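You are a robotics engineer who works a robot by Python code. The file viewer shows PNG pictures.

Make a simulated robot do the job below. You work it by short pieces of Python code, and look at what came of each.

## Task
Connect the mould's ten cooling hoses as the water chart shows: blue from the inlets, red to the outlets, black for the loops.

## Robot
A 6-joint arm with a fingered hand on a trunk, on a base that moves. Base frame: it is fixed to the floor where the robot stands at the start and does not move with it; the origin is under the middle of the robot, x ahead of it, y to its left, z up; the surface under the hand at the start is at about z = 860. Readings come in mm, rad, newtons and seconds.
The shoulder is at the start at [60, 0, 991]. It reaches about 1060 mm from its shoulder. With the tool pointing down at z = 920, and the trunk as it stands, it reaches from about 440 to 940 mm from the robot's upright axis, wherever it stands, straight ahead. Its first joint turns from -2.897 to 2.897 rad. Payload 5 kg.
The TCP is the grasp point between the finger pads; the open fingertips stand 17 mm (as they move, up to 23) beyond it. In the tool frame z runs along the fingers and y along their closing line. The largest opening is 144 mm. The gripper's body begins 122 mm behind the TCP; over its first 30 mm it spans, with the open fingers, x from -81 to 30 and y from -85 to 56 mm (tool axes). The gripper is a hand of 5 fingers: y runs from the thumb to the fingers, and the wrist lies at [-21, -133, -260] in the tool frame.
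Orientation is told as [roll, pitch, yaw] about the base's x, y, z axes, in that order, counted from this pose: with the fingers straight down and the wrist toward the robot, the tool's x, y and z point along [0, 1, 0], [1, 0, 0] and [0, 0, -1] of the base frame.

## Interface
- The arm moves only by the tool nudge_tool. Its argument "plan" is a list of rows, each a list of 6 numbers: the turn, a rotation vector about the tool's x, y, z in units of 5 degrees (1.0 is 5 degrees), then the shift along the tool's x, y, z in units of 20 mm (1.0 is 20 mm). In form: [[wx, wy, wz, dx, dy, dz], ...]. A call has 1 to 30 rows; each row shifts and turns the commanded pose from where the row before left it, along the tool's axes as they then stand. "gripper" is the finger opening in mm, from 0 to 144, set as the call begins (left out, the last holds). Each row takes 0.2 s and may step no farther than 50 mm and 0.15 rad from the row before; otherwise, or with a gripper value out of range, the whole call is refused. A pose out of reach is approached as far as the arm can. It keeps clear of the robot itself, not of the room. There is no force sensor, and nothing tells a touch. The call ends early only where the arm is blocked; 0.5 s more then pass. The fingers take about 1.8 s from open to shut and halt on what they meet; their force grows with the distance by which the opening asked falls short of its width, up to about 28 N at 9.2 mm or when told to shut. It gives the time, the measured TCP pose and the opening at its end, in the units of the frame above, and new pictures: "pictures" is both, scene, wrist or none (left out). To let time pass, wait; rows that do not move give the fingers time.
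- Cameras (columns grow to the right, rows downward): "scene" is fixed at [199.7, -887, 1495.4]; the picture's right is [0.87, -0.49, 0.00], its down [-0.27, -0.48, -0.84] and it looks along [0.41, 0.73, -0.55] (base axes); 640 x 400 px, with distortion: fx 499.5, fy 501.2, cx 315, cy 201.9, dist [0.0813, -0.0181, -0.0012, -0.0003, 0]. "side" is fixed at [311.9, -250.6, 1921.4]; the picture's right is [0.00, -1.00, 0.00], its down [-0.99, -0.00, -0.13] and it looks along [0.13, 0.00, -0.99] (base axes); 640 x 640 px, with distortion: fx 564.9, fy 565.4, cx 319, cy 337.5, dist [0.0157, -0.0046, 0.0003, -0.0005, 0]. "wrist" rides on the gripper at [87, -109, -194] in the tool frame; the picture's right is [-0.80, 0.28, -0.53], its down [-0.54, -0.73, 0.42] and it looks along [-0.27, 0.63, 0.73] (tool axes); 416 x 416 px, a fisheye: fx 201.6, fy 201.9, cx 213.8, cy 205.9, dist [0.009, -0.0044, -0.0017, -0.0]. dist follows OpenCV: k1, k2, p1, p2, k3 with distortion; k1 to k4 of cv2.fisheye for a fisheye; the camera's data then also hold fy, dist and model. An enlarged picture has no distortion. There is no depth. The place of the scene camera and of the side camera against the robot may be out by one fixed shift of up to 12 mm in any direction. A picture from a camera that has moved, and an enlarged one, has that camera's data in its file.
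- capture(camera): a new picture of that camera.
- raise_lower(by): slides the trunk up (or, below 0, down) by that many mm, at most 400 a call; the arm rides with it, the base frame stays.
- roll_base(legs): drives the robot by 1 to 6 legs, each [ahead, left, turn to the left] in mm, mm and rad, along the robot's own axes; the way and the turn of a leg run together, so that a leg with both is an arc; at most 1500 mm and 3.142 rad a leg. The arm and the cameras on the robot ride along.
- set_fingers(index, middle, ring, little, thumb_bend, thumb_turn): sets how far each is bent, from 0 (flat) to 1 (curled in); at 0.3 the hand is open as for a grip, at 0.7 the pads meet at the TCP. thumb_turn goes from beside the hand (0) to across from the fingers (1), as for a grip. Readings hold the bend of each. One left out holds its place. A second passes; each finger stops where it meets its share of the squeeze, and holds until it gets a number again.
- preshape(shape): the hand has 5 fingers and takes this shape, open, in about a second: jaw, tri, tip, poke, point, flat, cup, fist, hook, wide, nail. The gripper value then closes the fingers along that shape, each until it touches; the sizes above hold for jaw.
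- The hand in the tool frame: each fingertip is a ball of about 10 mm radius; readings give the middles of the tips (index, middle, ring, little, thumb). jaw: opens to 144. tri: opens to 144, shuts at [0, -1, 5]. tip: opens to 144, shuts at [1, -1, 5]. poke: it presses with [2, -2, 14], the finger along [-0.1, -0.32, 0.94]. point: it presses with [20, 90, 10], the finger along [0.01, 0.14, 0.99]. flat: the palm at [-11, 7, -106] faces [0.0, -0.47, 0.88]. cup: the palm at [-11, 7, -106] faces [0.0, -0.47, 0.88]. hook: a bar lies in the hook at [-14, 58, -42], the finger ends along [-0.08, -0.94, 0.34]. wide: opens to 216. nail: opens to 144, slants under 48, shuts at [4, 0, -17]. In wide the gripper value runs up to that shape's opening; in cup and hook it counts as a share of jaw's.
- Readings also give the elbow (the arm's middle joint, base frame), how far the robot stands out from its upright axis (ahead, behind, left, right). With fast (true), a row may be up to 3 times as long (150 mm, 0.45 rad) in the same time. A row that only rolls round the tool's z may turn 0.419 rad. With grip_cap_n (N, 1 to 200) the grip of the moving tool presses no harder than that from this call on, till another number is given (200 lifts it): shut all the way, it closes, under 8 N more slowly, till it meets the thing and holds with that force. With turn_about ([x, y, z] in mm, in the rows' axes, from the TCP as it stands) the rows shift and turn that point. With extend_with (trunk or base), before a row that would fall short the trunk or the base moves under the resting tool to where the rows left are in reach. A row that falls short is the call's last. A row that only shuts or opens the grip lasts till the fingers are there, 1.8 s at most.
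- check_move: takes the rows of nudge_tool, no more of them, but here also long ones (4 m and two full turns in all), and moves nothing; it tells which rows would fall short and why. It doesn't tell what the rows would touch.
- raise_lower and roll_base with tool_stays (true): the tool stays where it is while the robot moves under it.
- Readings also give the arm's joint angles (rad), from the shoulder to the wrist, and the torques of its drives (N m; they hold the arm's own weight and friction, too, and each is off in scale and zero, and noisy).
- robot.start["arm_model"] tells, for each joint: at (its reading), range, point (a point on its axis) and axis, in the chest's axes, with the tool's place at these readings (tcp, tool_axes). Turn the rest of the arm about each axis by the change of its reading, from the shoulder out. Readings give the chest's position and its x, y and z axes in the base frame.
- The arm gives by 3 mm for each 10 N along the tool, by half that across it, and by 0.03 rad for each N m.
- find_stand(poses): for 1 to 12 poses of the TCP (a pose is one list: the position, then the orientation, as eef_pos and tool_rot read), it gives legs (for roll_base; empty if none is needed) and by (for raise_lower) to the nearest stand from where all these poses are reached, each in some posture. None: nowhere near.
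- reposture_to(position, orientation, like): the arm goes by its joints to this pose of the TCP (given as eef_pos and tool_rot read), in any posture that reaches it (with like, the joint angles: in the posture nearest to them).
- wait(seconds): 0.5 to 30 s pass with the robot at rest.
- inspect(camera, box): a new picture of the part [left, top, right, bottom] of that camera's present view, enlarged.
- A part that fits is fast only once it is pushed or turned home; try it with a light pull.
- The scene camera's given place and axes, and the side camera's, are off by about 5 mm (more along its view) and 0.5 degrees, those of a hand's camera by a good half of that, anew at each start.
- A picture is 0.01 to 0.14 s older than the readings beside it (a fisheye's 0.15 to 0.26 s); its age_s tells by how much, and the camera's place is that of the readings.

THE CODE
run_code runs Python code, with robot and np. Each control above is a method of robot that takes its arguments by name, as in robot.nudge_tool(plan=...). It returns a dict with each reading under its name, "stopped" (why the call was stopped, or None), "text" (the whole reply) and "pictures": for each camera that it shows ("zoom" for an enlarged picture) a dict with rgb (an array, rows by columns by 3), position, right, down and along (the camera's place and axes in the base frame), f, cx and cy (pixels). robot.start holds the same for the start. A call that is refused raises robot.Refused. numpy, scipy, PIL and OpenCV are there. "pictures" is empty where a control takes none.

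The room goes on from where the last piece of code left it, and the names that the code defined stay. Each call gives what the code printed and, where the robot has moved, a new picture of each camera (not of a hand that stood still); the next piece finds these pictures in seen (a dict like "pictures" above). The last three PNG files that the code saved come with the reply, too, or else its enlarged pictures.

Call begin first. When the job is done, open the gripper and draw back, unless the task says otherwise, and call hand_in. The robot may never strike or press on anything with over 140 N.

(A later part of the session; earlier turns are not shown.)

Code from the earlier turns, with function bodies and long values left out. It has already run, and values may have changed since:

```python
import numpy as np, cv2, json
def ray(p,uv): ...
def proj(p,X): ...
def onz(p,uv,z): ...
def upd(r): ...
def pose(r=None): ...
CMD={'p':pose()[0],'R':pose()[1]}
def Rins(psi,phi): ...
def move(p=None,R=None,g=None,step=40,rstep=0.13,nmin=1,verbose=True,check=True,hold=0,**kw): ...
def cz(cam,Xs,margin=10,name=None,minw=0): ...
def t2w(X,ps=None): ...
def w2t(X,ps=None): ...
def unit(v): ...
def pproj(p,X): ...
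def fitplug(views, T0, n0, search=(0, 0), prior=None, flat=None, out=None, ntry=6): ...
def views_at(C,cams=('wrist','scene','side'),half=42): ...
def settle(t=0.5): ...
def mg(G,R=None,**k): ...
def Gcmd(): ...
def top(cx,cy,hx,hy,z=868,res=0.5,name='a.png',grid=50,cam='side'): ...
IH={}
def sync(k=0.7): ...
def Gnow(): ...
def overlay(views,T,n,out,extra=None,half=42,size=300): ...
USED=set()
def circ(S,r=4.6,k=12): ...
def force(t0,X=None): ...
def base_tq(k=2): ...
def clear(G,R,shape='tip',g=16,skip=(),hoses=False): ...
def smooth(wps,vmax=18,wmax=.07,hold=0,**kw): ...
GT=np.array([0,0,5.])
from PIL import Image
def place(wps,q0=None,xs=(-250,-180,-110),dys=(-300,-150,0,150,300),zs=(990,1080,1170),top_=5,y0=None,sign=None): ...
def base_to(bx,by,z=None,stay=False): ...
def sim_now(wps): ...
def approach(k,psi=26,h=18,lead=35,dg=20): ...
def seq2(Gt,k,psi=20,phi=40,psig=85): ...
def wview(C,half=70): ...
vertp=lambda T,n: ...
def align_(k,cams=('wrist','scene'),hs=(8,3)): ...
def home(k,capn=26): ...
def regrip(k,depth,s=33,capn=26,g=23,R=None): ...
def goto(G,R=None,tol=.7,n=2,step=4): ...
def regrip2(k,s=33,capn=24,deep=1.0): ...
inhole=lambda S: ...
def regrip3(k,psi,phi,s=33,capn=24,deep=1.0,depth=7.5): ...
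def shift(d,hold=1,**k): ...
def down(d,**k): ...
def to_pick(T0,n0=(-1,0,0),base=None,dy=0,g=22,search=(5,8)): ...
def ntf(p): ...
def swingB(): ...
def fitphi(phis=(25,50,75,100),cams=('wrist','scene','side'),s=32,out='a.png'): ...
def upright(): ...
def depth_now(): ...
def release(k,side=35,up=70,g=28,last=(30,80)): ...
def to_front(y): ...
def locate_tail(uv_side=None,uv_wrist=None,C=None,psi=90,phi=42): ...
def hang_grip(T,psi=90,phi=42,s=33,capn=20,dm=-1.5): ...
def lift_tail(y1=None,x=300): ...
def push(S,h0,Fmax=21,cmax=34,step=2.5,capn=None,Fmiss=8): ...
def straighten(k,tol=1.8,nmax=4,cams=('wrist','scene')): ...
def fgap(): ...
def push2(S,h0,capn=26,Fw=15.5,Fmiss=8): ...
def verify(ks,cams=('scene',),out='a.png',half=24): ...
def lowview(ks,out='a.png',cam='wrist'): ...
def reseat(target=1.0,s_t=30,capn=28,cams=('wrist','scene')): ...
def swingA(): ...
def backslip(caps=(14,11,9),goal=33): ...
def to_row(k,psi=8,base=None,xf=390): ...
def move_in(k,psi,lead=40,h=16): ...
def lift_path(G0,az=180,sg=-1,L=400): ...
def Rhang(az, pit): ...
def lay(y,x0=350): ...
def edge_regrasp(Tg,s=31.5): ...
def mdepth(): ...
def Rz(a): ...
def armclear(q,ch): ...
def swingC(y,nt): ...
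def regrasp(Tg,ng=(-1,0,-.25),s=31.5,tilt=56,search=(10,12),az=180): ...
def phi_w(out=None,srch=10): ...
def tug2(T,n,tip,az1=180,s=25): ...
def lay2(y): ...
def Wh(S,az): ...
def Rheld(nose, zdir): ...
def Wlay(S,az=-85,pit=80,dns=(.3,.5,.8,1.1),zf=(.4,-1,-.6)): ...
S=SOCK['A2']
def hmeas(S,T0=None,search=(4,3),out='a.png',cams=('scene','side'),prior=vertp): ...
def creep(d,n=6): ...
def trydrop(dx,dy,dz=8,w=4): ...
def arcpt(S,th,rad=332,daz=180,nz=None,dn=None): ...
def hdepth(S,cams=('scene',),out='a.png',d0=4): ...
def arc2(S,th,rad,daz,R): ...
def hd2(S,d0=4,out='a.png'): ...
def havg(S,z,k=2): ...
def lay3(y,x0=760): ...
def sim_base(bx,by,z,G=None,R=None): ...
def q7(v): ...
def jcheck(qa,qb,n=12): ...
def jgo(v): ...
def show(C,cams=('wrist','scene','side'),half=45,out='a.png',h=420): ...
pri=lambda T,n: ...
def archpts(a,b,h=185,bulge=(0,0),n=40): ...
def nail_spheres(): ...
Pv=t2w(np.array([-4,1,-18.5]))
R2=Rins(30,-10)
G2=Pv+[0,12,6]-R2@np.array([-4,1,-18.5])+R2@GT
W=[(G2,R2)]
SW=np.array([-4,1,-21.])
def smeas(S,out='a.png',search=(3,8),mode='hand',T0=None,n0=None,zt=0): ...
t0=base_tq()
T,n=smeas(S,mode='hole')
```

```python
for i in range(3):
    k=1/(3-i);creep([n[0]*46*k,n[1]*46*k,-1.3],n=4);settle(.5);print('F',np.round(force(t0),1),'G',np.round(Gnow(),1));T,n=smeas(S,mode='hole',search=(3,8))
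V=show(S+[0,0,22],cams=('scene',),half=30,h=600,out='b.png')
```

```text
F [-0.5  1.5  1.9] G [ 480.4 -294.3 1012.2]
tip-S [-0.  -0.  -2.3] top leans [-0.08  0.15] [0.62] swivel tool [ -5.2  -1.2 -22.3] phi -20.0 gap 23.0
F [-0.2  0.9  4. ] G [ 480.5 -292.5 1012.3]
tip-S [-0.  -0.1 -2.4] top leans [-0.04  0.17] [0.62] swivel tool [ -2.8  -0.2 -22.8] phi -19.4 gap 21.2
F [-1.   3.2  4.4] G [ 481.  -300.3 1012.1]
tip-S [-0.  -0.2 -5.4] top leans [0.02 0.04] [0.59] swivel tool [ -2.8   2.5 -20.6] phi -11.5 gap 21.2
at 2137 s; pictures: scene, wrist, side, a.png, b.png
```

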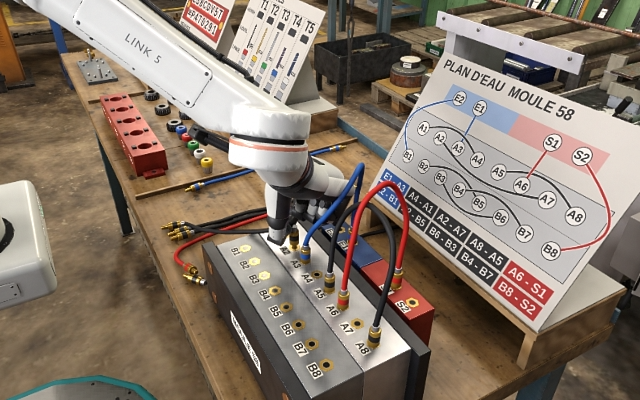

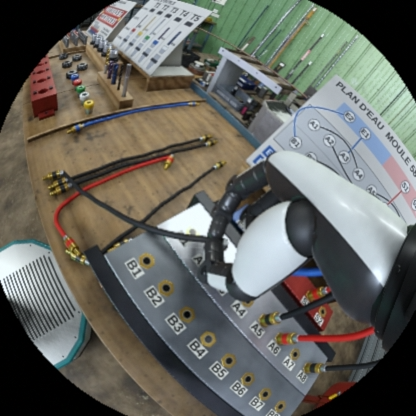

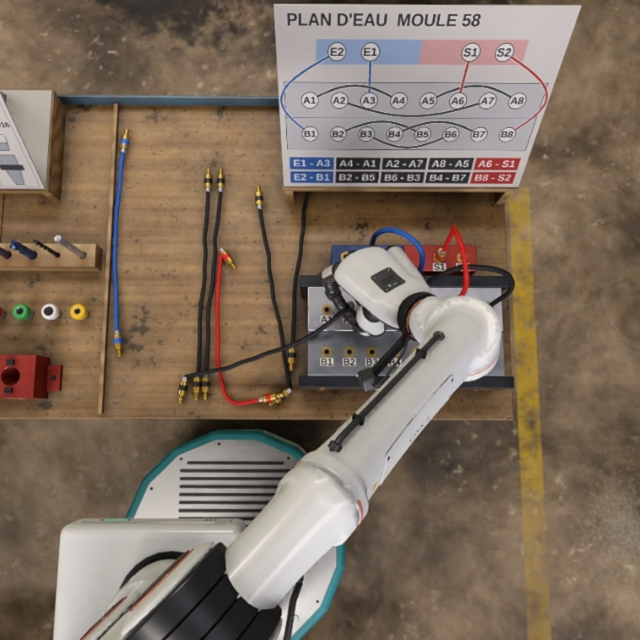

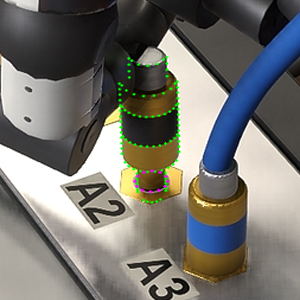

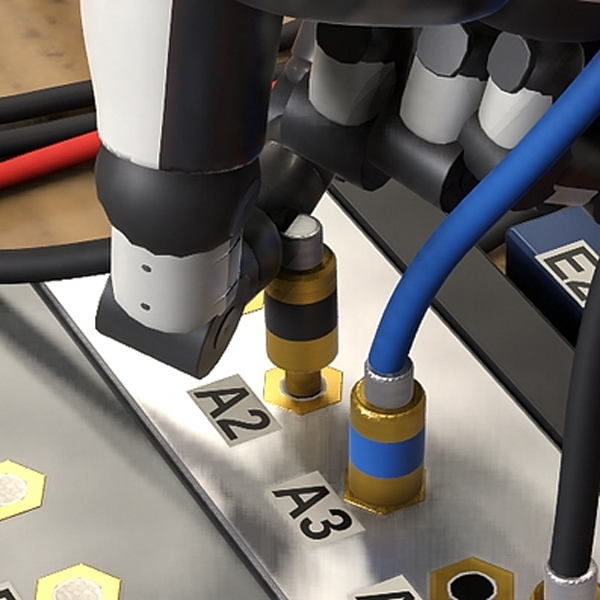

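```python
for i in range(5):
    creep([n[0]*25,n[1]*25,-2.5],n=3);settle(.5);F=force(t0);print('F',np.round(F,1),'G',np.round(Gnow(),1));T,n=smeas(S,mode='hole',search=(3,5))
    if F[2]>14 or S[2]-T[2]>13 or fgap()<19: break
V=show(S+[0,0,22],cams=('scene',),half=30,h=600,out='b.png')
```

```text
F [-1.1  2.6  4.9] G [ 481.1 -302.  1008.3]
tip-S [ 0.   0.2 -6.1] top leans [-0.01 -0.06] [0.55] swivel tool [ -3.9   0.1 -23.9] phi -7.2 gap 21.2
F [-0.7  2.2  6.4] G [ 480.8 -300.6 1008.2]
tip-S [ 0.1  0.2 -6.4] top leans [-0.02 -0.05] [0.52] swivel tool [ -4.6  -0.6 -23.8] phi -8.1 gap 21.2
F [-2.2  2.2  9.4] G [ 481.8 -300.4 1005.7]
tip-S [-0.3 -0.2 -8.6] top leans [0.04 0.03] [0.49] swivel tool [ -2.6   2.4 -23.9] phi -10.2 gap 21.7
F [-1.8  3.  12. ] G [ 481.2 -301.6 1005.6]
tip-S [-0.2 -0.  -8.7] top leans [0.02 0.01] [0.49] swivel tool [ -2.9   2.  -24.4] phi -9.5 gap 21.3
F [-1.2  3.1 13.5] G [ 481.5 -302.6 1004.8]
tip-S [ 0.  -0.1 -8.9] top leans [-0.01  0.01] [0.48] swivel tool [ -1.2   1.2 -24.7] phi -10.4 gap 21.3
at 2144 s; pictures: scene, wrist, side, a.png, b.png
```

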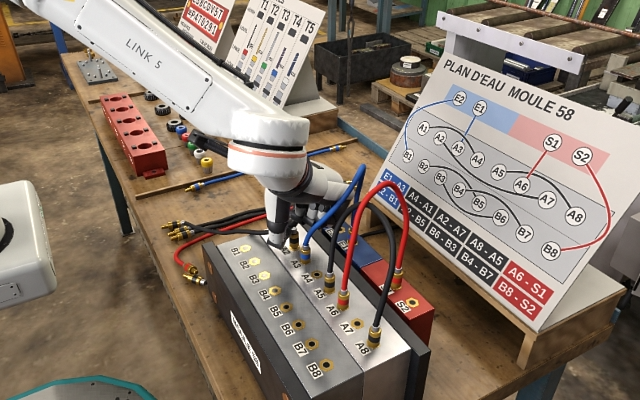

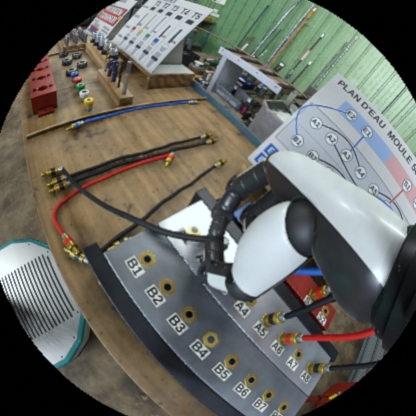

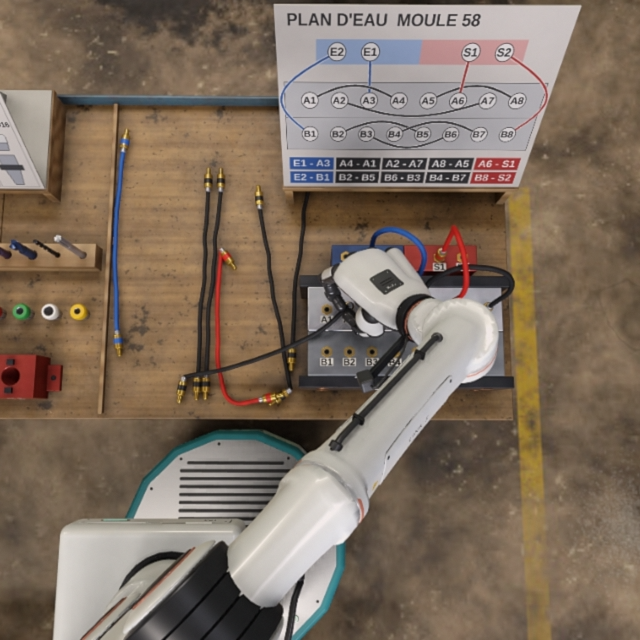

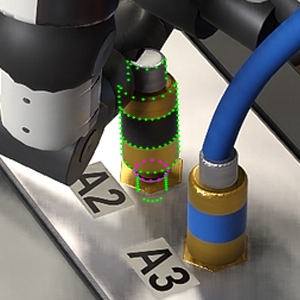

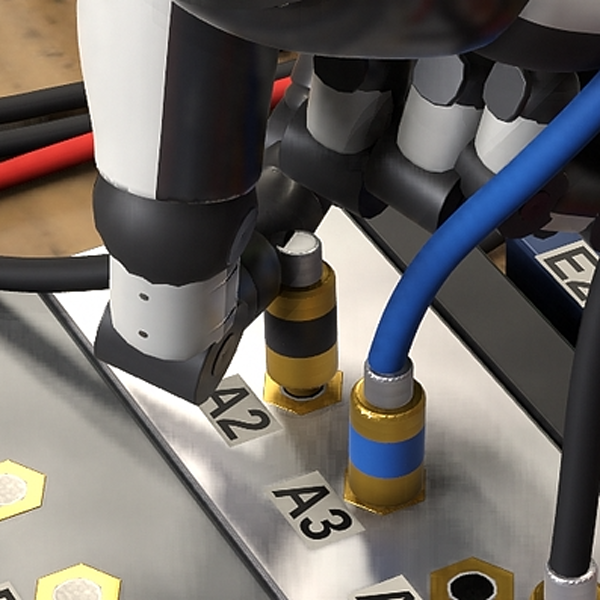

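```python
for d in ([0,1.5,-1.5],[1.5,0,-1.5],[0,-2,-1.5],[-2,0,-1.5],[0,2,-1.5]):
    creep(d,n=3);settle(.5);F=force(t0);print('F',np.round(F,1),'G',np.round(Gnow(),1));T,n=smeas(S,mode='hole',search=(3,4),T0=S+[0,0,-11],n0=[0,0,-1])
    if F[2]>21 or S[2]-T[2]>12.5 or fgap()<19: break
V=show(S+[0,0,22],cams=('scene',),half=30,h=600,out='b.png')
```

```text
F [-0.9  2.5 14.1] G [ 479.9 -301.3 1005. ]
tip-S [ 0.1 -0.  -9. ] top leans [-0.02  0.01] [0.47] swivel tool [ -2.9   1.4 -24.8] phi -10.7 gap 21.3
F [-1.8  1.  13.3] G [ 481.3 -301.1 1000.1]
tip-S [ -0.3  -0.6 -12.2] top leans [0.03 0.06] [0.46] swivel tool [ -1.5   2.6 -26.1] phi -11.7 gap 21.3
F [-2.2  4.2 14.1] G [ 481.8 -301.4  999.7]
tip-S [ -0.5  -0.4 -14.2] top leans [0.04 0.03] [0.46] swivel tool [ -2.3   2.1 -24.7] phi -10.4 gap 21.3
at 2147 s; pictures: scene, wrist, side, a.png, b.png
```

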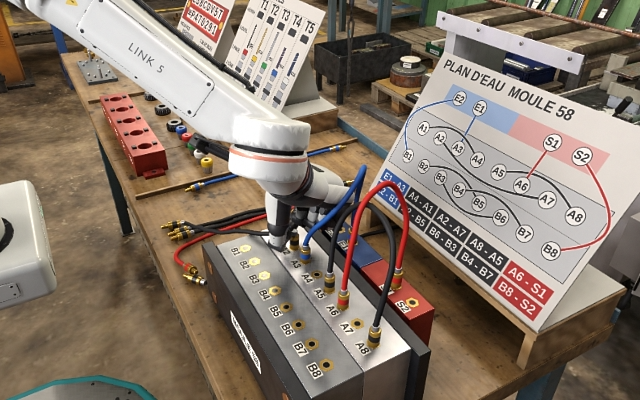

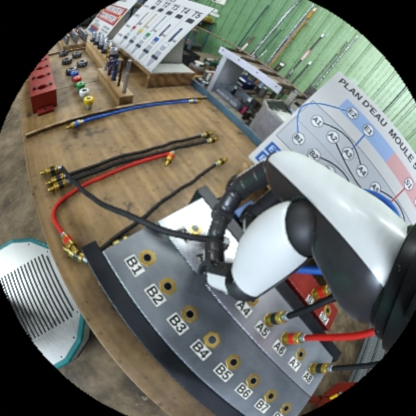

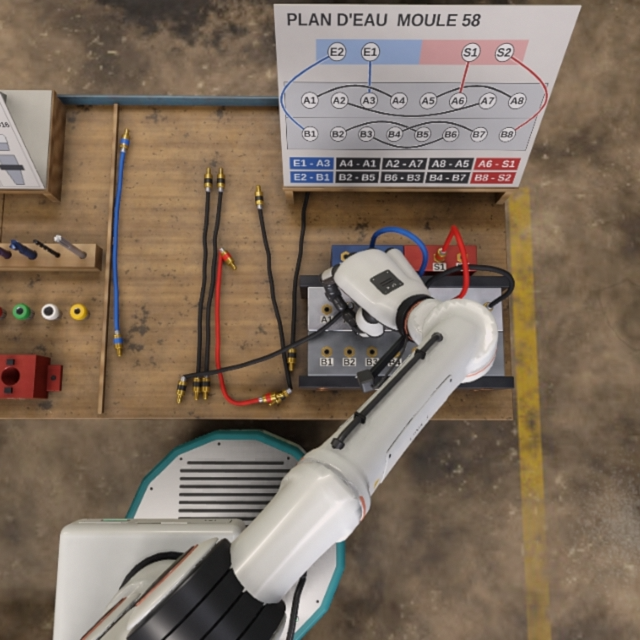

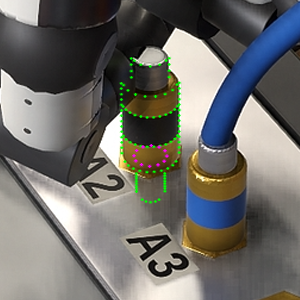

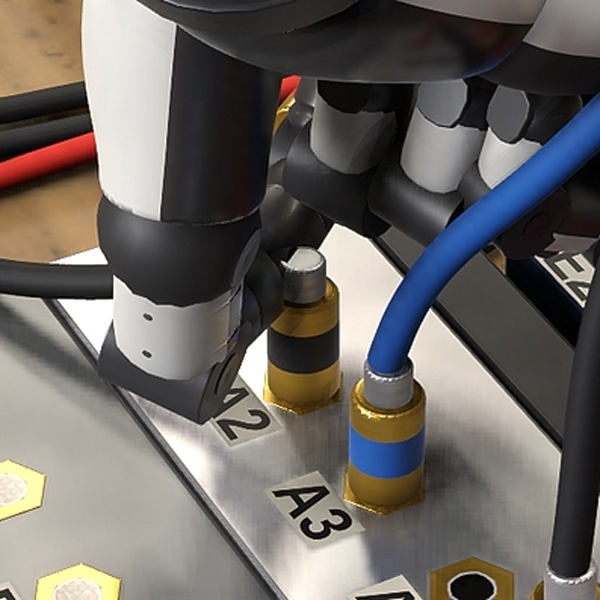

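```python
creep([0,0,-1.5],n=2);settle(.5);print('F',np.round(force(t0),1),'G',np.round(Gnow(),1))
for i in range(14):
    creep([0,0,3],n=2);settle(.5);F=force(t0);print('F',np.round(F,1),'G',np.round(Gnow(),1),'gap %.1f'%fgap())
    if F[2]<-5 or Gnow()[2]>1016: break
T,n=smeas(S,mode='hole',search=(3,4),T0=S+[0,0,-12],n0=[0,0,-1]);V=show(S+[0,0,22],cams=('scene',),half=30,h=600,out='b.png')
```

```text
F [-3.7  4.  16.3] G [ 481.9 -301.3  999.6]
F [-3.2  2.9 11.4] G [ 481.8 -301.6  999.9] gap 21.3
F [-2.5  2.3  7.3] G [ 480.9 -301.  1000.9] gap 21.8
F [-5.1  8.2  5.9] G [ 481.  -301.6 1002. ] gap 21.9
F [-0.5  2.3  0.2] G [ 480.9 -302.9 1002.1] gap 21.7
F [-0.1  1.2 -3.5] G [ 482.4 -302.2 1004.2] gap 21.6
F [-0.6  0.7 -4.6] G [ 481.6 -302.7 1007. ] gap 21.6
F [ 0.   0.6 -6. ] G [ 482.9 -302.8 1008.4] gap 20.0
tip-S [ -0.5  -1.  -15.5] top leans [0.03 0.07] [0.47] swivel tool [ -2.7   2.2 -12.8] phi -12.7 gap 20.0
at 2158 s; pictures: scene, wrist, side, a.png, b.png
```

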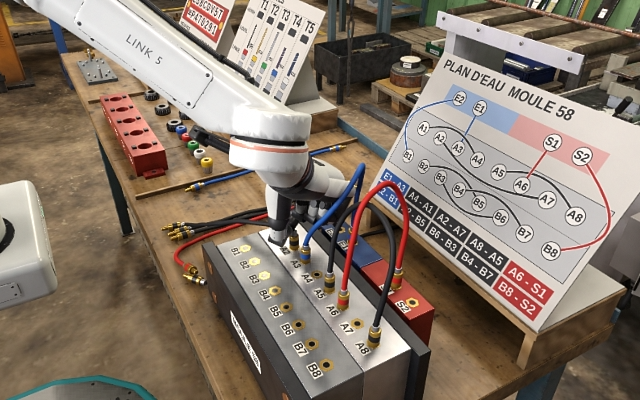

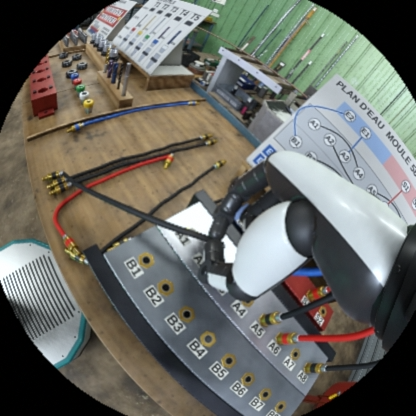

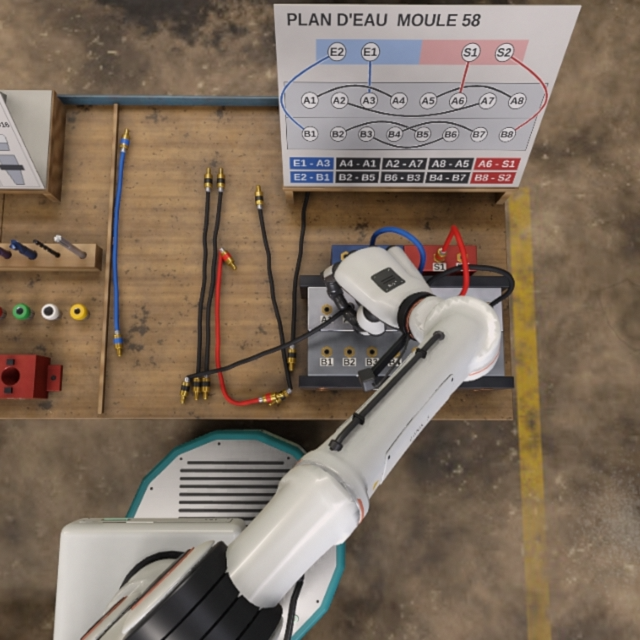

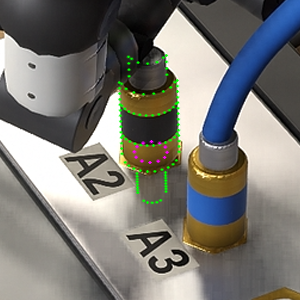

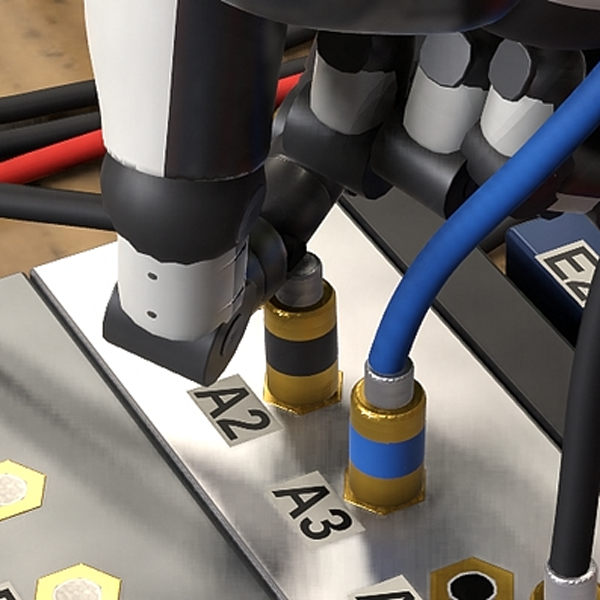

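```python
creep([0,0,-3],n=2);move(g=30,verbose=False,hold=4,grip_cap_n=200);USED.add('A2');settle();CMD['p'],CMD['R']=pose()
G=Gcmd();W=[(G+[0,0,40],None),(G+[-8,5,110],Rins(30,0)),(G+[-40,20,220],Rins(30,5)),([400,-200,1260],Rins(30,10))];assert sim_now(W);smooth(W,vmax=12,wmax=.05);settle(1)
top(480,-180,200,260,res=0.55,name='a.png')
```

```text
sim margin 0.11 s6 1.31 [ 0.7  -0.29  1.93 -2.15 -1.39  2.11]
at 2169 s; pictures: scene, wrist, side, a.png
```

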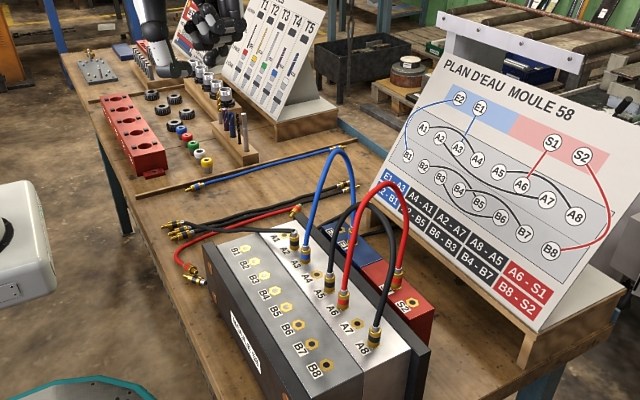

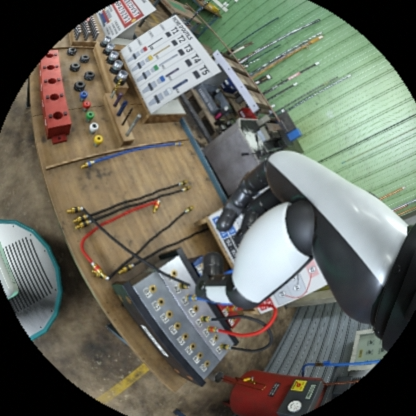

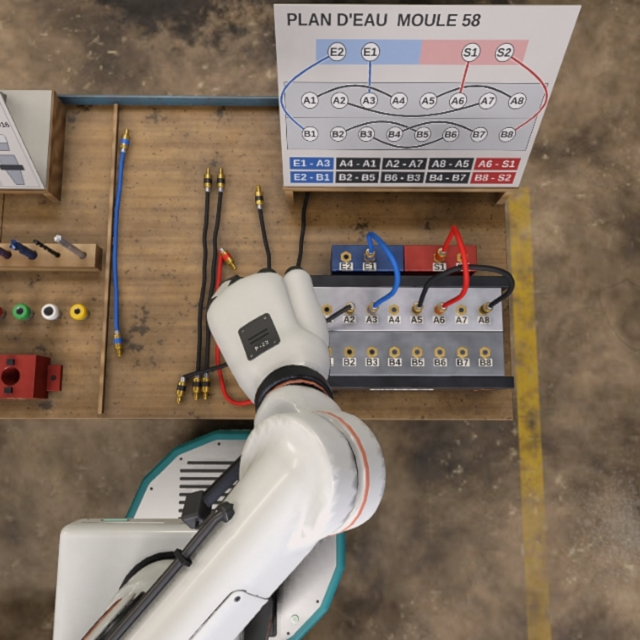

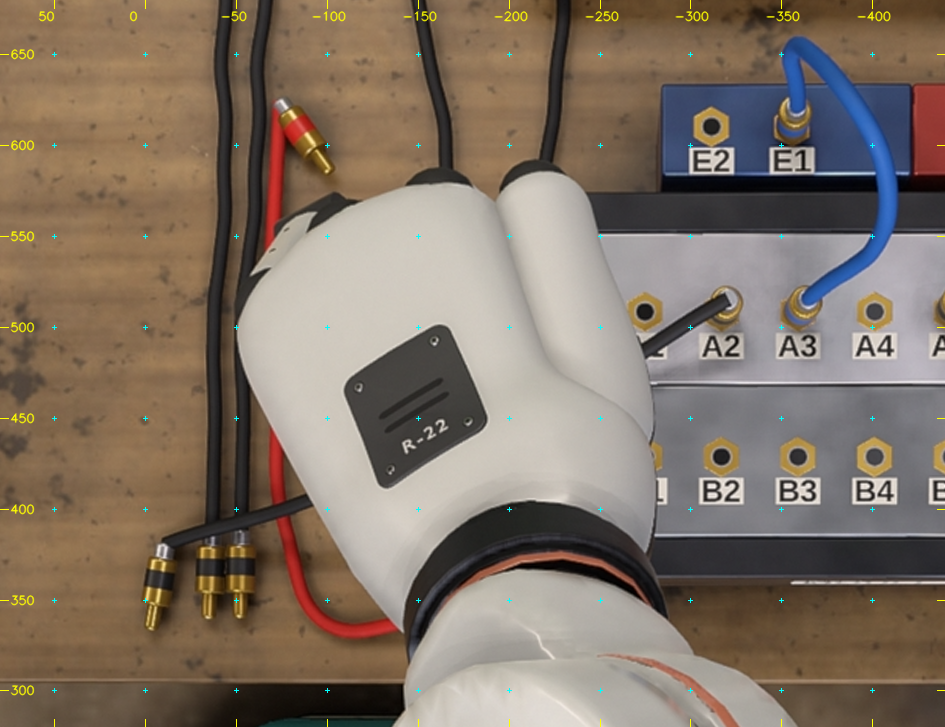

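```python
W=[([430,80,1150],Rins(20,0))];assert sim_now(W);smooth(W,vmax=30,wmax=.08);settle(3)
pS=top(430,-160,130,190,res=0.4,name='a.png')
pC=cz('scene',[[380,0,865],[490,-310,1020],[330,-10,860],[490,-310,960]],10);Image.fromarray(pC['rgb']).save('b.png');print(pC['rgb'].shape,pS['rgb'].shape)
```

```text
sim margin -0.03 s6 0.73 [-0.12 -0.38  2.27 -2.72 -0.73  2.95]
Traceback (most recent call last):
  File "code271", line 1, in <module>
    W=[([430,80,1150],Rins(20,0))];assert sim_now(W);smooth(W,vmax=30,wmax=.08);settle(3)
                                          ~~~~~~~^^^
AssertionError
at 2169 s; pictures: none, as the robot has not moved
```

```python
base_to(-200,250,None,False);settle(2)
pS=top(430,-160,130,190,res=0.4,name='a.png')
pC=cz('scene',[[380,0,865],[490,-310,1020],[330,-10,860],[490,-310,960]],10);Image.fromarray(pC['rgb']).save('b.png');print(pC['rgb'].shape,pS['rgb'].shape)
```

```text
base [-202.5, 248.9, 0.002] None [0.71, -0.288, 0.0, 1.923, -2.145, -1.389, 2.101]
chest [-203.9, 247.9, 1140.7] G [ 248.78   71.5  1259.85] q [ 0.71 -0.29  1.92 -2.15 -1.39  2.1 ]
(397, 640, 3) (640, 640, 3)
at 2174 s; pictures: scene, wrist, side, a.png, b.png
```

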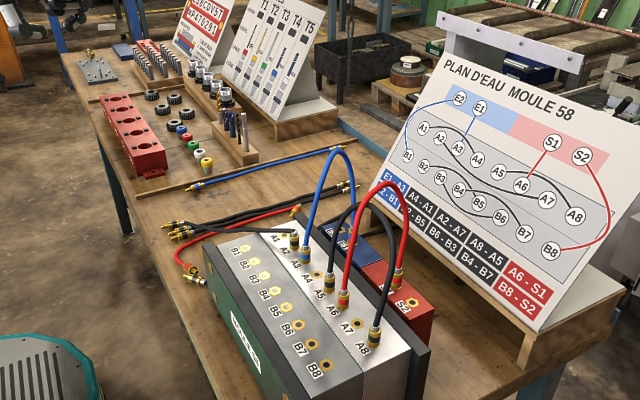

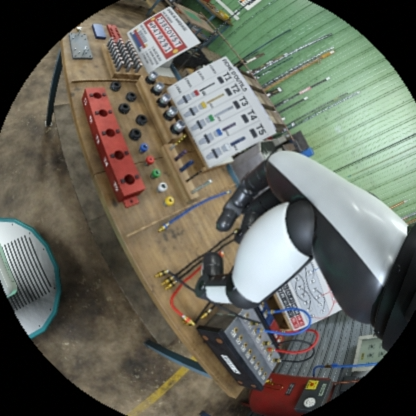

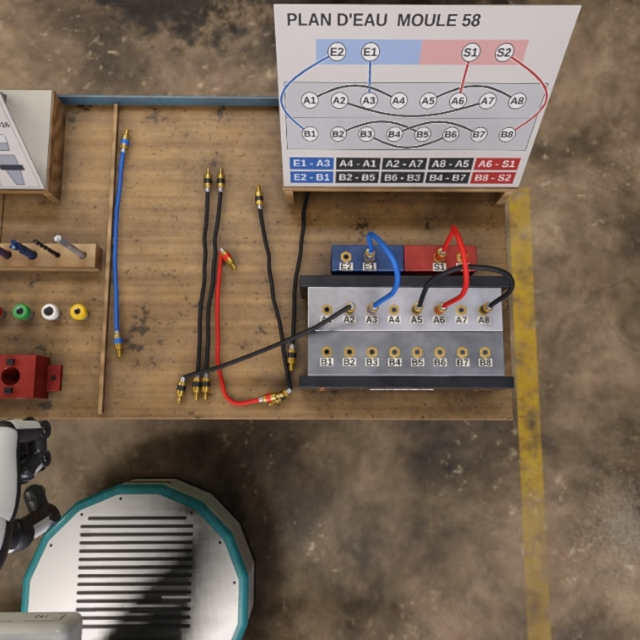

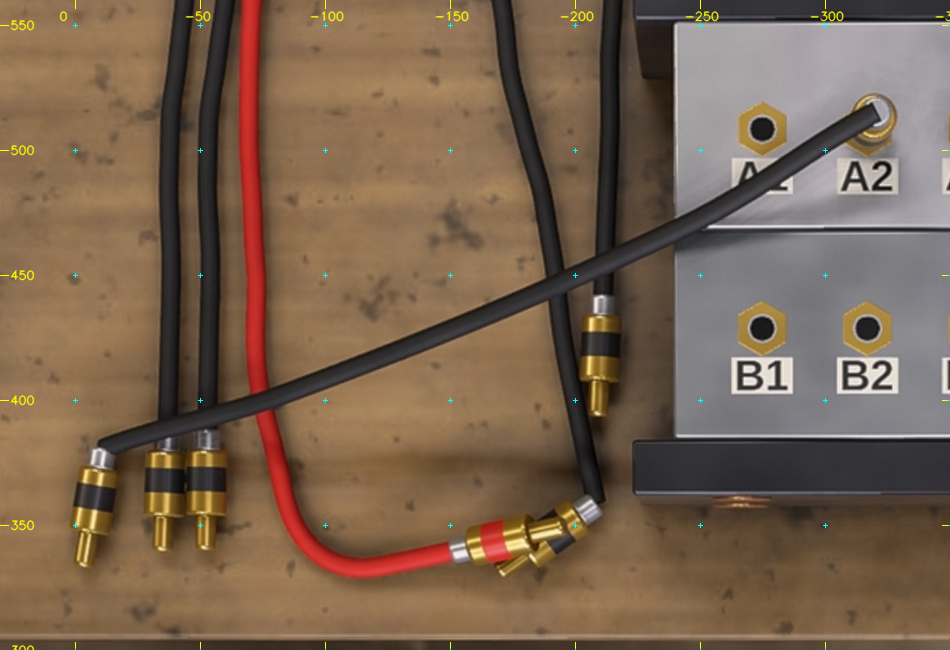

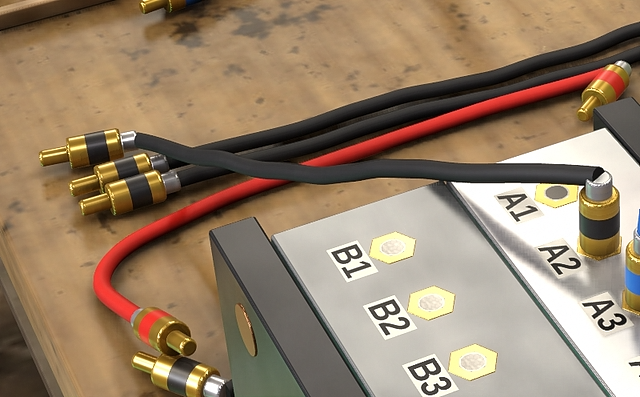

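```python
A_=np.array([382,-10,868.]);B_=S+[0,0,34];nn=unit(np.cross(B_-A_,[0,0,1.]))
for uv in ((137,139),(170,153),(220,159),(280,172),(320,176),(400,168),(470,174),(540,174),(598,175)):
    v=ray(pC,np.array(uv,float));o=np.array(pC['position']);X=o+v*((A_-o)@nn)/(v@nn)
    u=pproj(pS,X[None])[0];print(uv,np.round(X,1),'in top plane',np.round(onz(pS,u,868)[:2],1))
```

```text
Traceback (most recent call last):
  File "code273", line 4, in <module>
    u=pproj(pS,X[None])[0];print(uv,np.round(X,1),'in top plane',np.round(onz(pS,u,868)[:2],1))
      ~~~~~^^^^^^^^^^^^
  File "code17", line 22, in pproj
    c=(X-p['position'])@p['_R'];return np.stack([p['f']*c[:,0]/c[:,2]+p['cx'],p['f']*c[:,1]/c[:,2]+p['cy']],1)
                        ~^^^^^^
KeyError: '_R'
at 2174 s; pictures: none, as the robot has not moved
```

```python
for uv in ((137,139),(170,153),(220,159),(280,172),(320,176),(400,168),(470,174),(540,174),(598,175)):
    v=ray(pC,np.array(uv,float));o=np.array(pC['position']);X=o+v*((A_-o)@nn)/(v@nn)
    o2=np.array(pS['position']);print(uv,np.round(X,1),'in top plane',np.round((o2+(X-o2)*(868-o2[2])/(X[2]-o2[2]))[:2],1))
```

```text
(137, 139) [380.8  -6.6 867.5] in top plane [380.7  -6.7]
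(170, 153) [390.2 -32.9 872.3] in top plane [390.5 -32. ]
(220, 159) [404.6 -73.  889.5] in top plane [406.3 -69.3]
(280, 172) [ 420.5 -117.4  905.1] in top plane [ 424.2 -112.5]
(320, 176) [ 430.6 -145.8  917.7] in top plane [ 436.1 -140.6]
(400, 168) [ 449.9 -199.6  950.5] in top plane [ 461.  -195.2]
(470, 174) [ 465.  -241.7  969.5] in top plane [ 480.5 -240.8]
(540, 174) [ 479.  -280.9  990.2] in top plane [ 500.  -284.9]
(598, 175) [ 489.8 -311.1 1005.6] in top plane [ 515.5 -320.3]
at 2174 s; pictures: none, as the robot has not moved
```

```python
base_to(-200,100,1175,False)
Gp=np.array([413,-127,915.]);Rp=Rins(20,0)
Wl=[([425,-150,1040],Rins(25,0)),([440,-210,1150],Rins(40,0)),([445,-290,1197],Rins(70,0)),([360,-310,1165],Rins(85,0)),([300,-310,1070],Rins(88,10))]
W=[([390,-127,1100],Rp),(Gp+[0,0,60],Rp)];assert sim_now(W+[(Gp,Rp)]+Wl);print(clear(Gp,Rp,'tip',30))
smooth(W,vmax=30,wmax=.08);settle();sync();mg(Gp+[0,0,22],Rp,verbose=False,step=12);settle()
V=show(Gp+[0,0,8],cams=('wrist','scene'),half=45,h=500)
for p in V: print(proj(p,Gp)*500/min(p['rgb'].shape[:2]),p['rgb'].shape)
```

```text
base [-201.2, 100.3, -0.002] None [0.71, -0.288, 0.0, 1.923, -2.145, -1.389, 2.101]
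chest [-202.0, 99.3, 1175.5] G [ 248.51  -77.93 1294.47] q [ 0.71 -0.29  1.92 -2.15 -1.39  2.1 ]
sim margin -1.00 s6 0.00 [ 0.74  1.06  0.34 -1.65 -2.31  2.34]
Traceback (most recent call last):
  File "code275", line 4, in <module>
    W=[([390,-127,1100],Rp),(Gp+[0,0,60],Rp)];assert sim_now(W+[(Gp,Rp)]+Wl);print(clear(Gp,Rp,'tip',30))
                                                     ~~~~~~~^^^^^^^^^^^^^^^^
AssertionError
at 2178 s; pictures: scene, wrist, side
```

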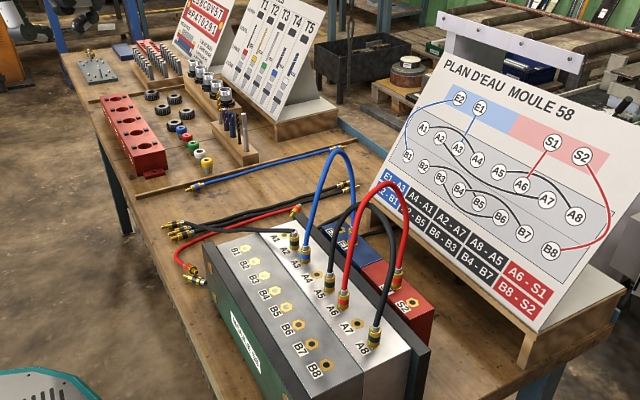

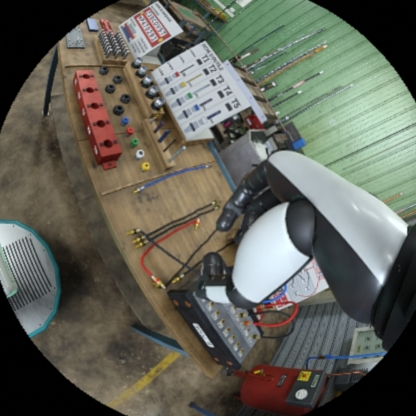

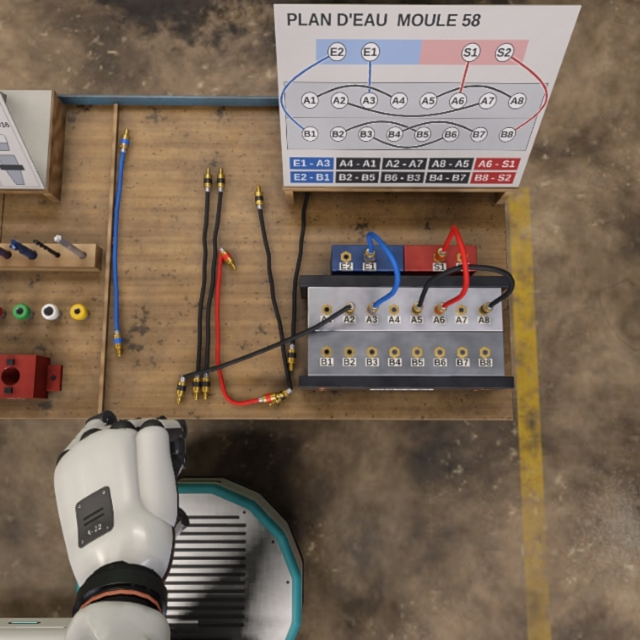

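```python
Wl=[([425,-150,1040],Rins(25,0)),([440,-210,1150],Rins(40,5)),([445,-290,1197],Rins(62,8)),([360,-310,1165],Rins(78,10)),([300,-310,1070],Rins(85,15))]
res=place([(Gp+[0,0,60],Rp),(Gp,Rp)]+Wl,xs=(-250,-180,-110),dys=(-200,-100,0,100,200),zs=(1175,),top_=4)
```

```text
0.50 base(-250,-27,1175) m0.50 s6 0.48 [ 0.33  0.46  1.88 -2.02 -0.55  1.78] [ 0.75  0.55  1.48 -1.97 -1.7   1.13]
  0.46 base(-180,-27,1175) m0.46 s6 0.49 [ 0.38  0.32  2.1  -1.89 -0.54  1.58] [ 0.84  0.42  1.68 -2.   -1.69  1.02]
  0.43 base(-180,73,1175) m0.43 s6 0.63 [ 0.57  0.42  1.94 -1.96 -0.7   1.6 ] [ 0.94  0.63  1.35 -1.95 -1.89  1.11]
  0.43 base(-110,73,1175) m0.43 s6 0.65 [ 0.66  0.29  2.13 -1.89 -0.72  1.45] [ 1.04  0.52  1.52 -2.   -1.88  0.99]
at 2178 s; pictures: none, as the robot has not moved
```

```python
base_to(-200,20,1175,False)
W=[([390,-127,1100],Rp),(Gp+[0,0,60],Rp)];assert sim_now(W+[(Gp,Rp)]+Wl);print(clear(Gp,Rp,'tip',30))
smooth(W,vmax=30,wmax=.08);settle();sync();mg(Gp+[0,0,22],Rp,verbose=False,step=12);settle()
def show(C,cams=('wrist','scene','side'),half=45,out='a.png',h=420,mark=()):
    V=views_at(np.array(C,float),cams,half=half);ims=[]
    for p in V:
        im=p['rgb'].copy();H,W_=im.shape[:2];m=min(H,W_)
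        for X in mark:
            u=proj(p,np.array(X,float));cv2.drawMarker(im,(int(round(u[0])),int(round(u[1]))),(0,255,0),cv2.MARKER_CROSS,12,1)
        im=im[(H-m)//2:(H+m)//2,(W_-m)//2:(W_+m)//2];ims.append(cv2.resize(im,(h,h),interpolation=cv2.INTER_CUBIC))
    Image.fromarray(np.hstack(ims)).save(out);return V
V=show(Gp+[0,0,8],cams=('wrist','scene'),half=45,h=500,mark=[Gp])
```

```text
base [-204.2, 19.2, 0.001] None [0.71, -0.288, 0.0, 1.923, -2.145, -1.389, 2.101]
chest [-200.1, 18.5, 1173.4] G [ 251.   -157.34 1295.17] q [ 0.71 -0.29  1.92 -2.15 -1.39  2.1 ]
sim margin 0.19 s6 0.55 [ 0.87  0.54  1.48 -1.97 -1.78  1.09]
{'table': 20, 'mould': 34, 'A2': 111}
at 2187 s; pictures: scene, wrist, side, a.png
```

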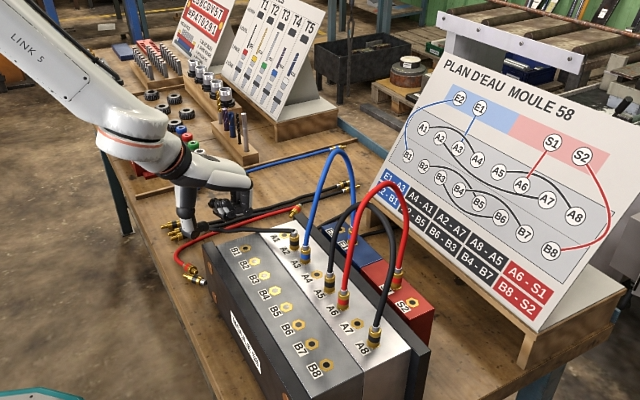

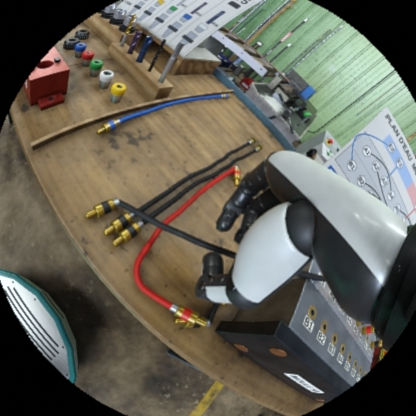

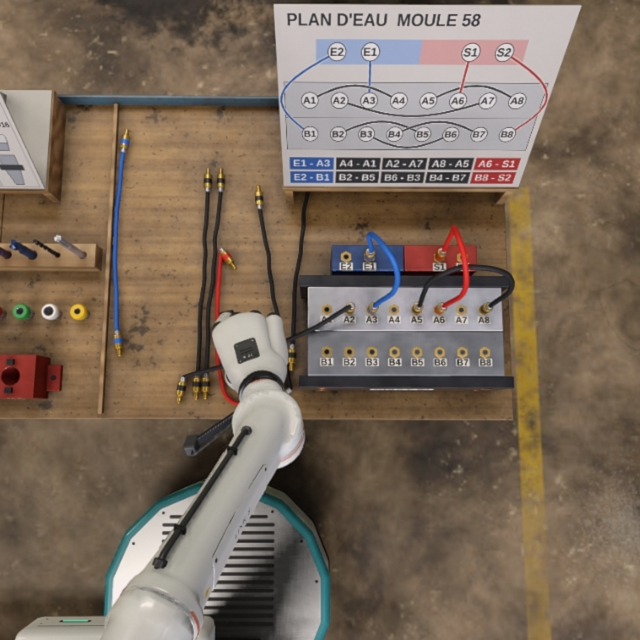

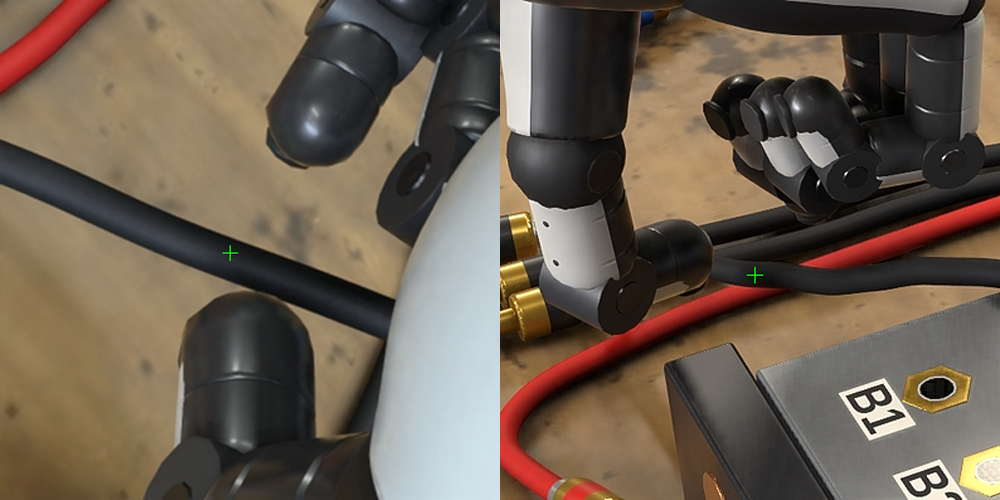

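```python
goto(Gp+[0,0,3]+Rp[:,1]*.7,Rp);move(g=0,verbose=False,hold=3,grip_cap_n=15);print(fgap())
smooth(Wl[:3],vmax=12,wmax=.05);settle(1);print(fgap())
V=show(S+[-20,0,110],cams=('scene',),half=130,h=700)
```

```text
22.24162763828223
22.24162763828223
at 2200 s; pictures: scene, wrist, side, a.png
```

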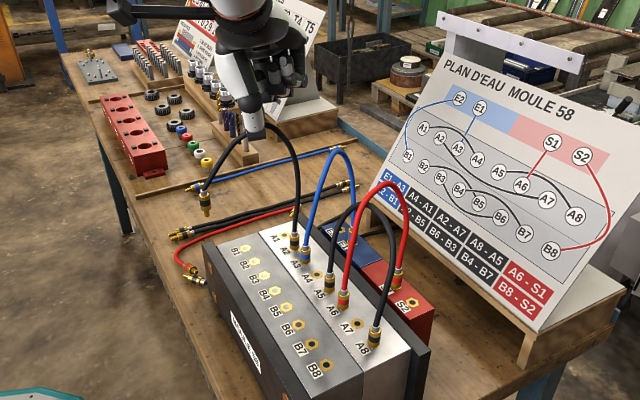

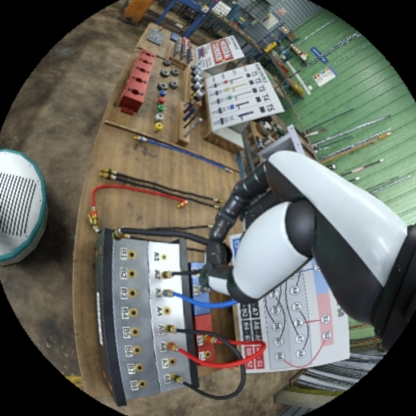

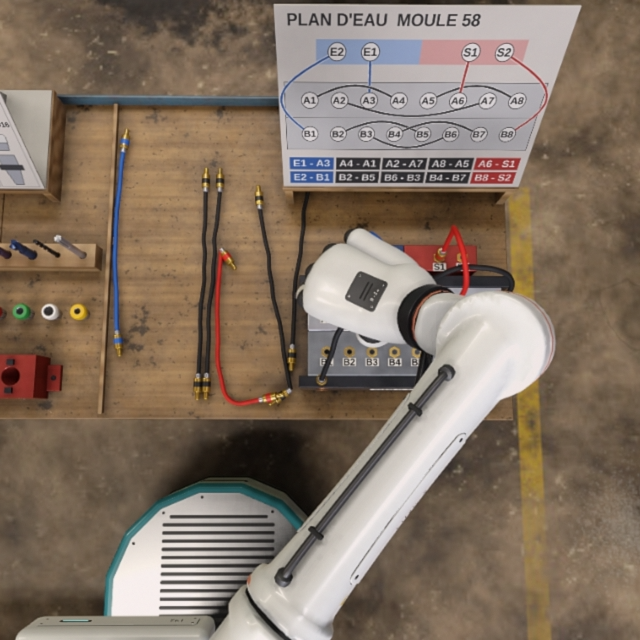

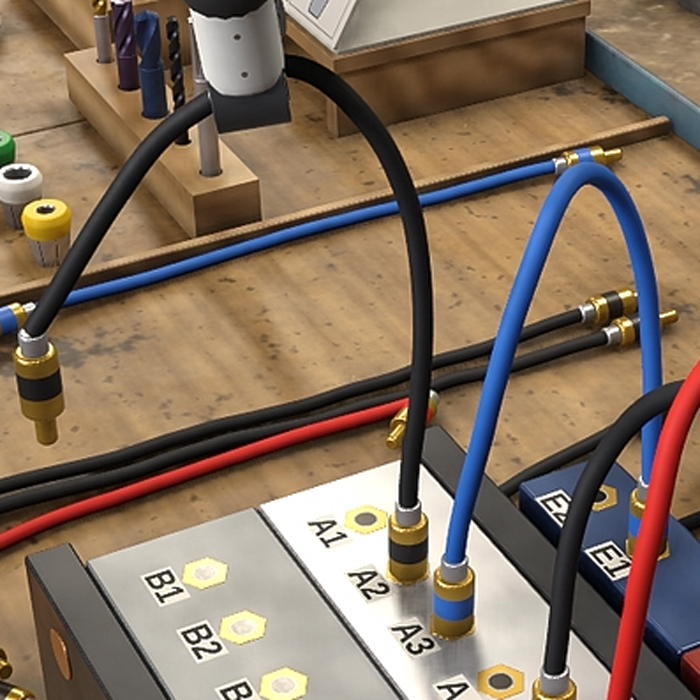

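```python
smooth([([470,-305,1205],None)],vmax=6,wmax=.05);settle();t0=base_tq()
for i in range(12):
    creep([0,0,3.5],n=2);settle(.5);F=force(t0,Gnow());print('F',np.round(F,1),'G',np.round(Gnow(),1),'gap %.1f'%fgap())
    if F[2]<-5: break
T,n=smeas(S,mode='hole',search=(2,3),T0=S+[0,0,-13],n0=[0,0,-1]) if False else (None,None)
V=show(S+[0,0,20],cams=('scene',),half=30,h=500,out='b.png')
smooth([([445,-305,1197],None)]+Wl[3:],vmax=10,wmax=.05);settle(1)
V=show(S+[-70,0,60],cams=('scene',),half=130,h=700)
```

```text
F [-0.1  0.2 -1.2] G [ 466.2 -309.6 1207.4] gap 22.2
F [ 0.3  0.1 -1.7] G [ 466.3 -311.  1209.5] gap 22.2
F [-0.3  0.5 -2.7] G [ 465.5 -310.5 1212. ] gap 22.6
F [ 0.3  0.1 -1.5] G [ 466.3 -311.  1218.1] gap 21.0
F [ 0.3 -0.2 -1.7] G [ 466.3 -310.  1221.1] gap 21.0
F [ 0.6 -0.1 -1.4] G [ 467.  -311.2 1223.6] gap 21.0
F [ 0.7 -0.  -3.7] G [ 466.7 -309.9 1226. ] gap 21.0
F [ 0.4 -0.1 -2.6] G [ 468.3 -311.3 1227.7] gap 19.9
F [ 0.3  0.1 -6.8] G [ 469.5 -312.5 1229.3] gap 19.9
at 2223 s; pictures: scene, wrist, side, b.png, a.png
```

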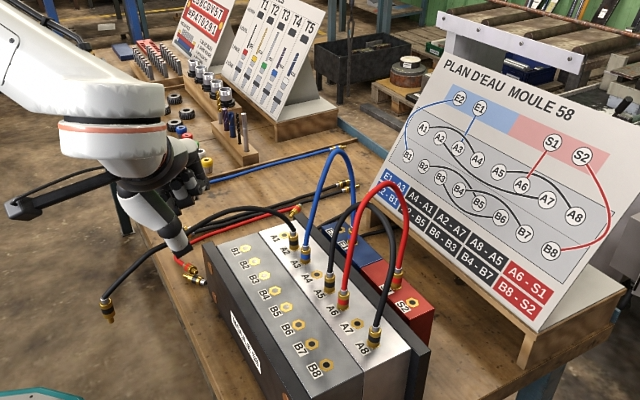

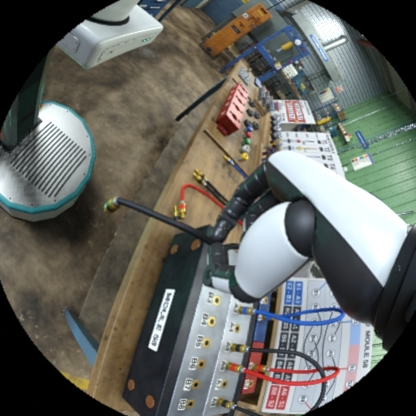

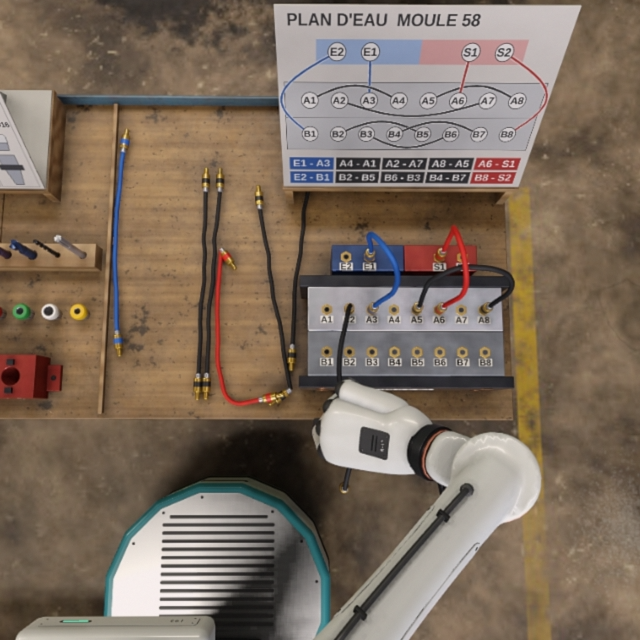

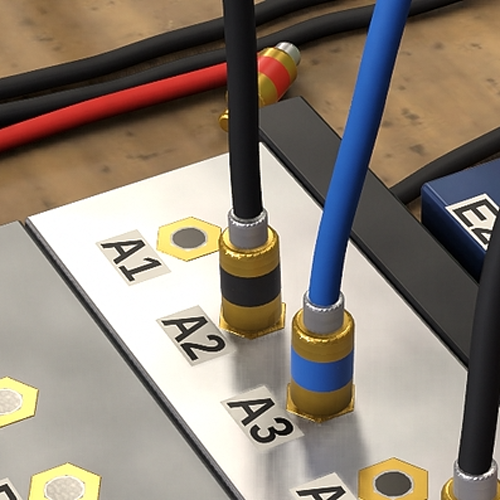

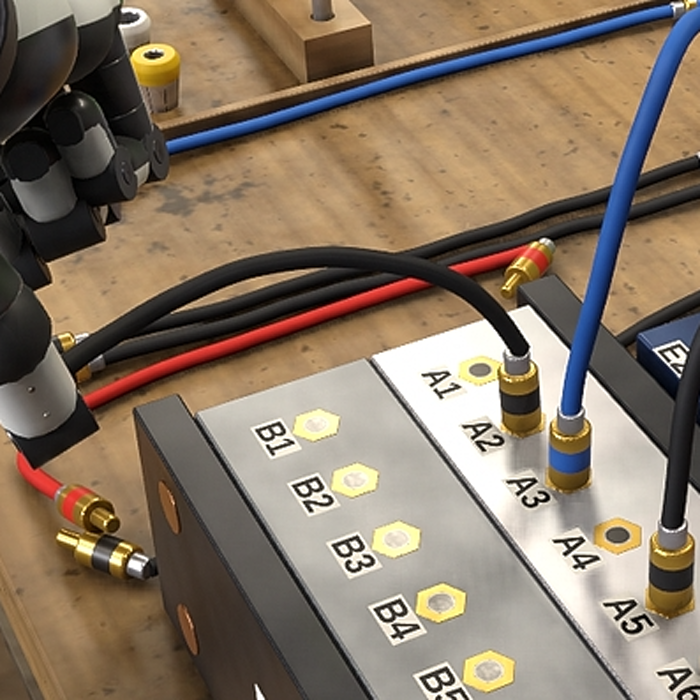

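```python
W=[([295,-310,1015],Rins(85,30))];assert sim_now(W);print(clear(*W[0],'tip',30));smooth(W,vmax=8,wmax=.05)
move(g=34,verbose=False,hold=4,grip_cap_n=200);W=[([255,-300,1080],Rins(80,30))];assert sim_now(W);smooth(W,vmax=15,wmax=.05)
upd(robot.preshape(shape='tip'));GT[:]=[0,0,5];settle();CMD['p'],CMD['R']=pose();move(g=27,verbose=False,hold=4)
W=[([235,-200,1050],Rins(72,40)),([235,-245,950],Rins(75,40))];print(sim_now(W))
```

```text
sim margin 0.85 s6 1.54 [ 0.95  0.52  1.72 -1.88 -1.54  0.59]
{'mould': 40, 'table': 125, 'A2': 160}
sim margin 0.72 s6 1.59 [ 1.01  0.32  1.84 -1.87 -1.59  0.69]
sim margin 0.20 s6 1.26 [ 1.08  0.33  2.26 -1.68 -1.26  0.04]
True
at 2235 s; pictures: scene, wrist, side
```

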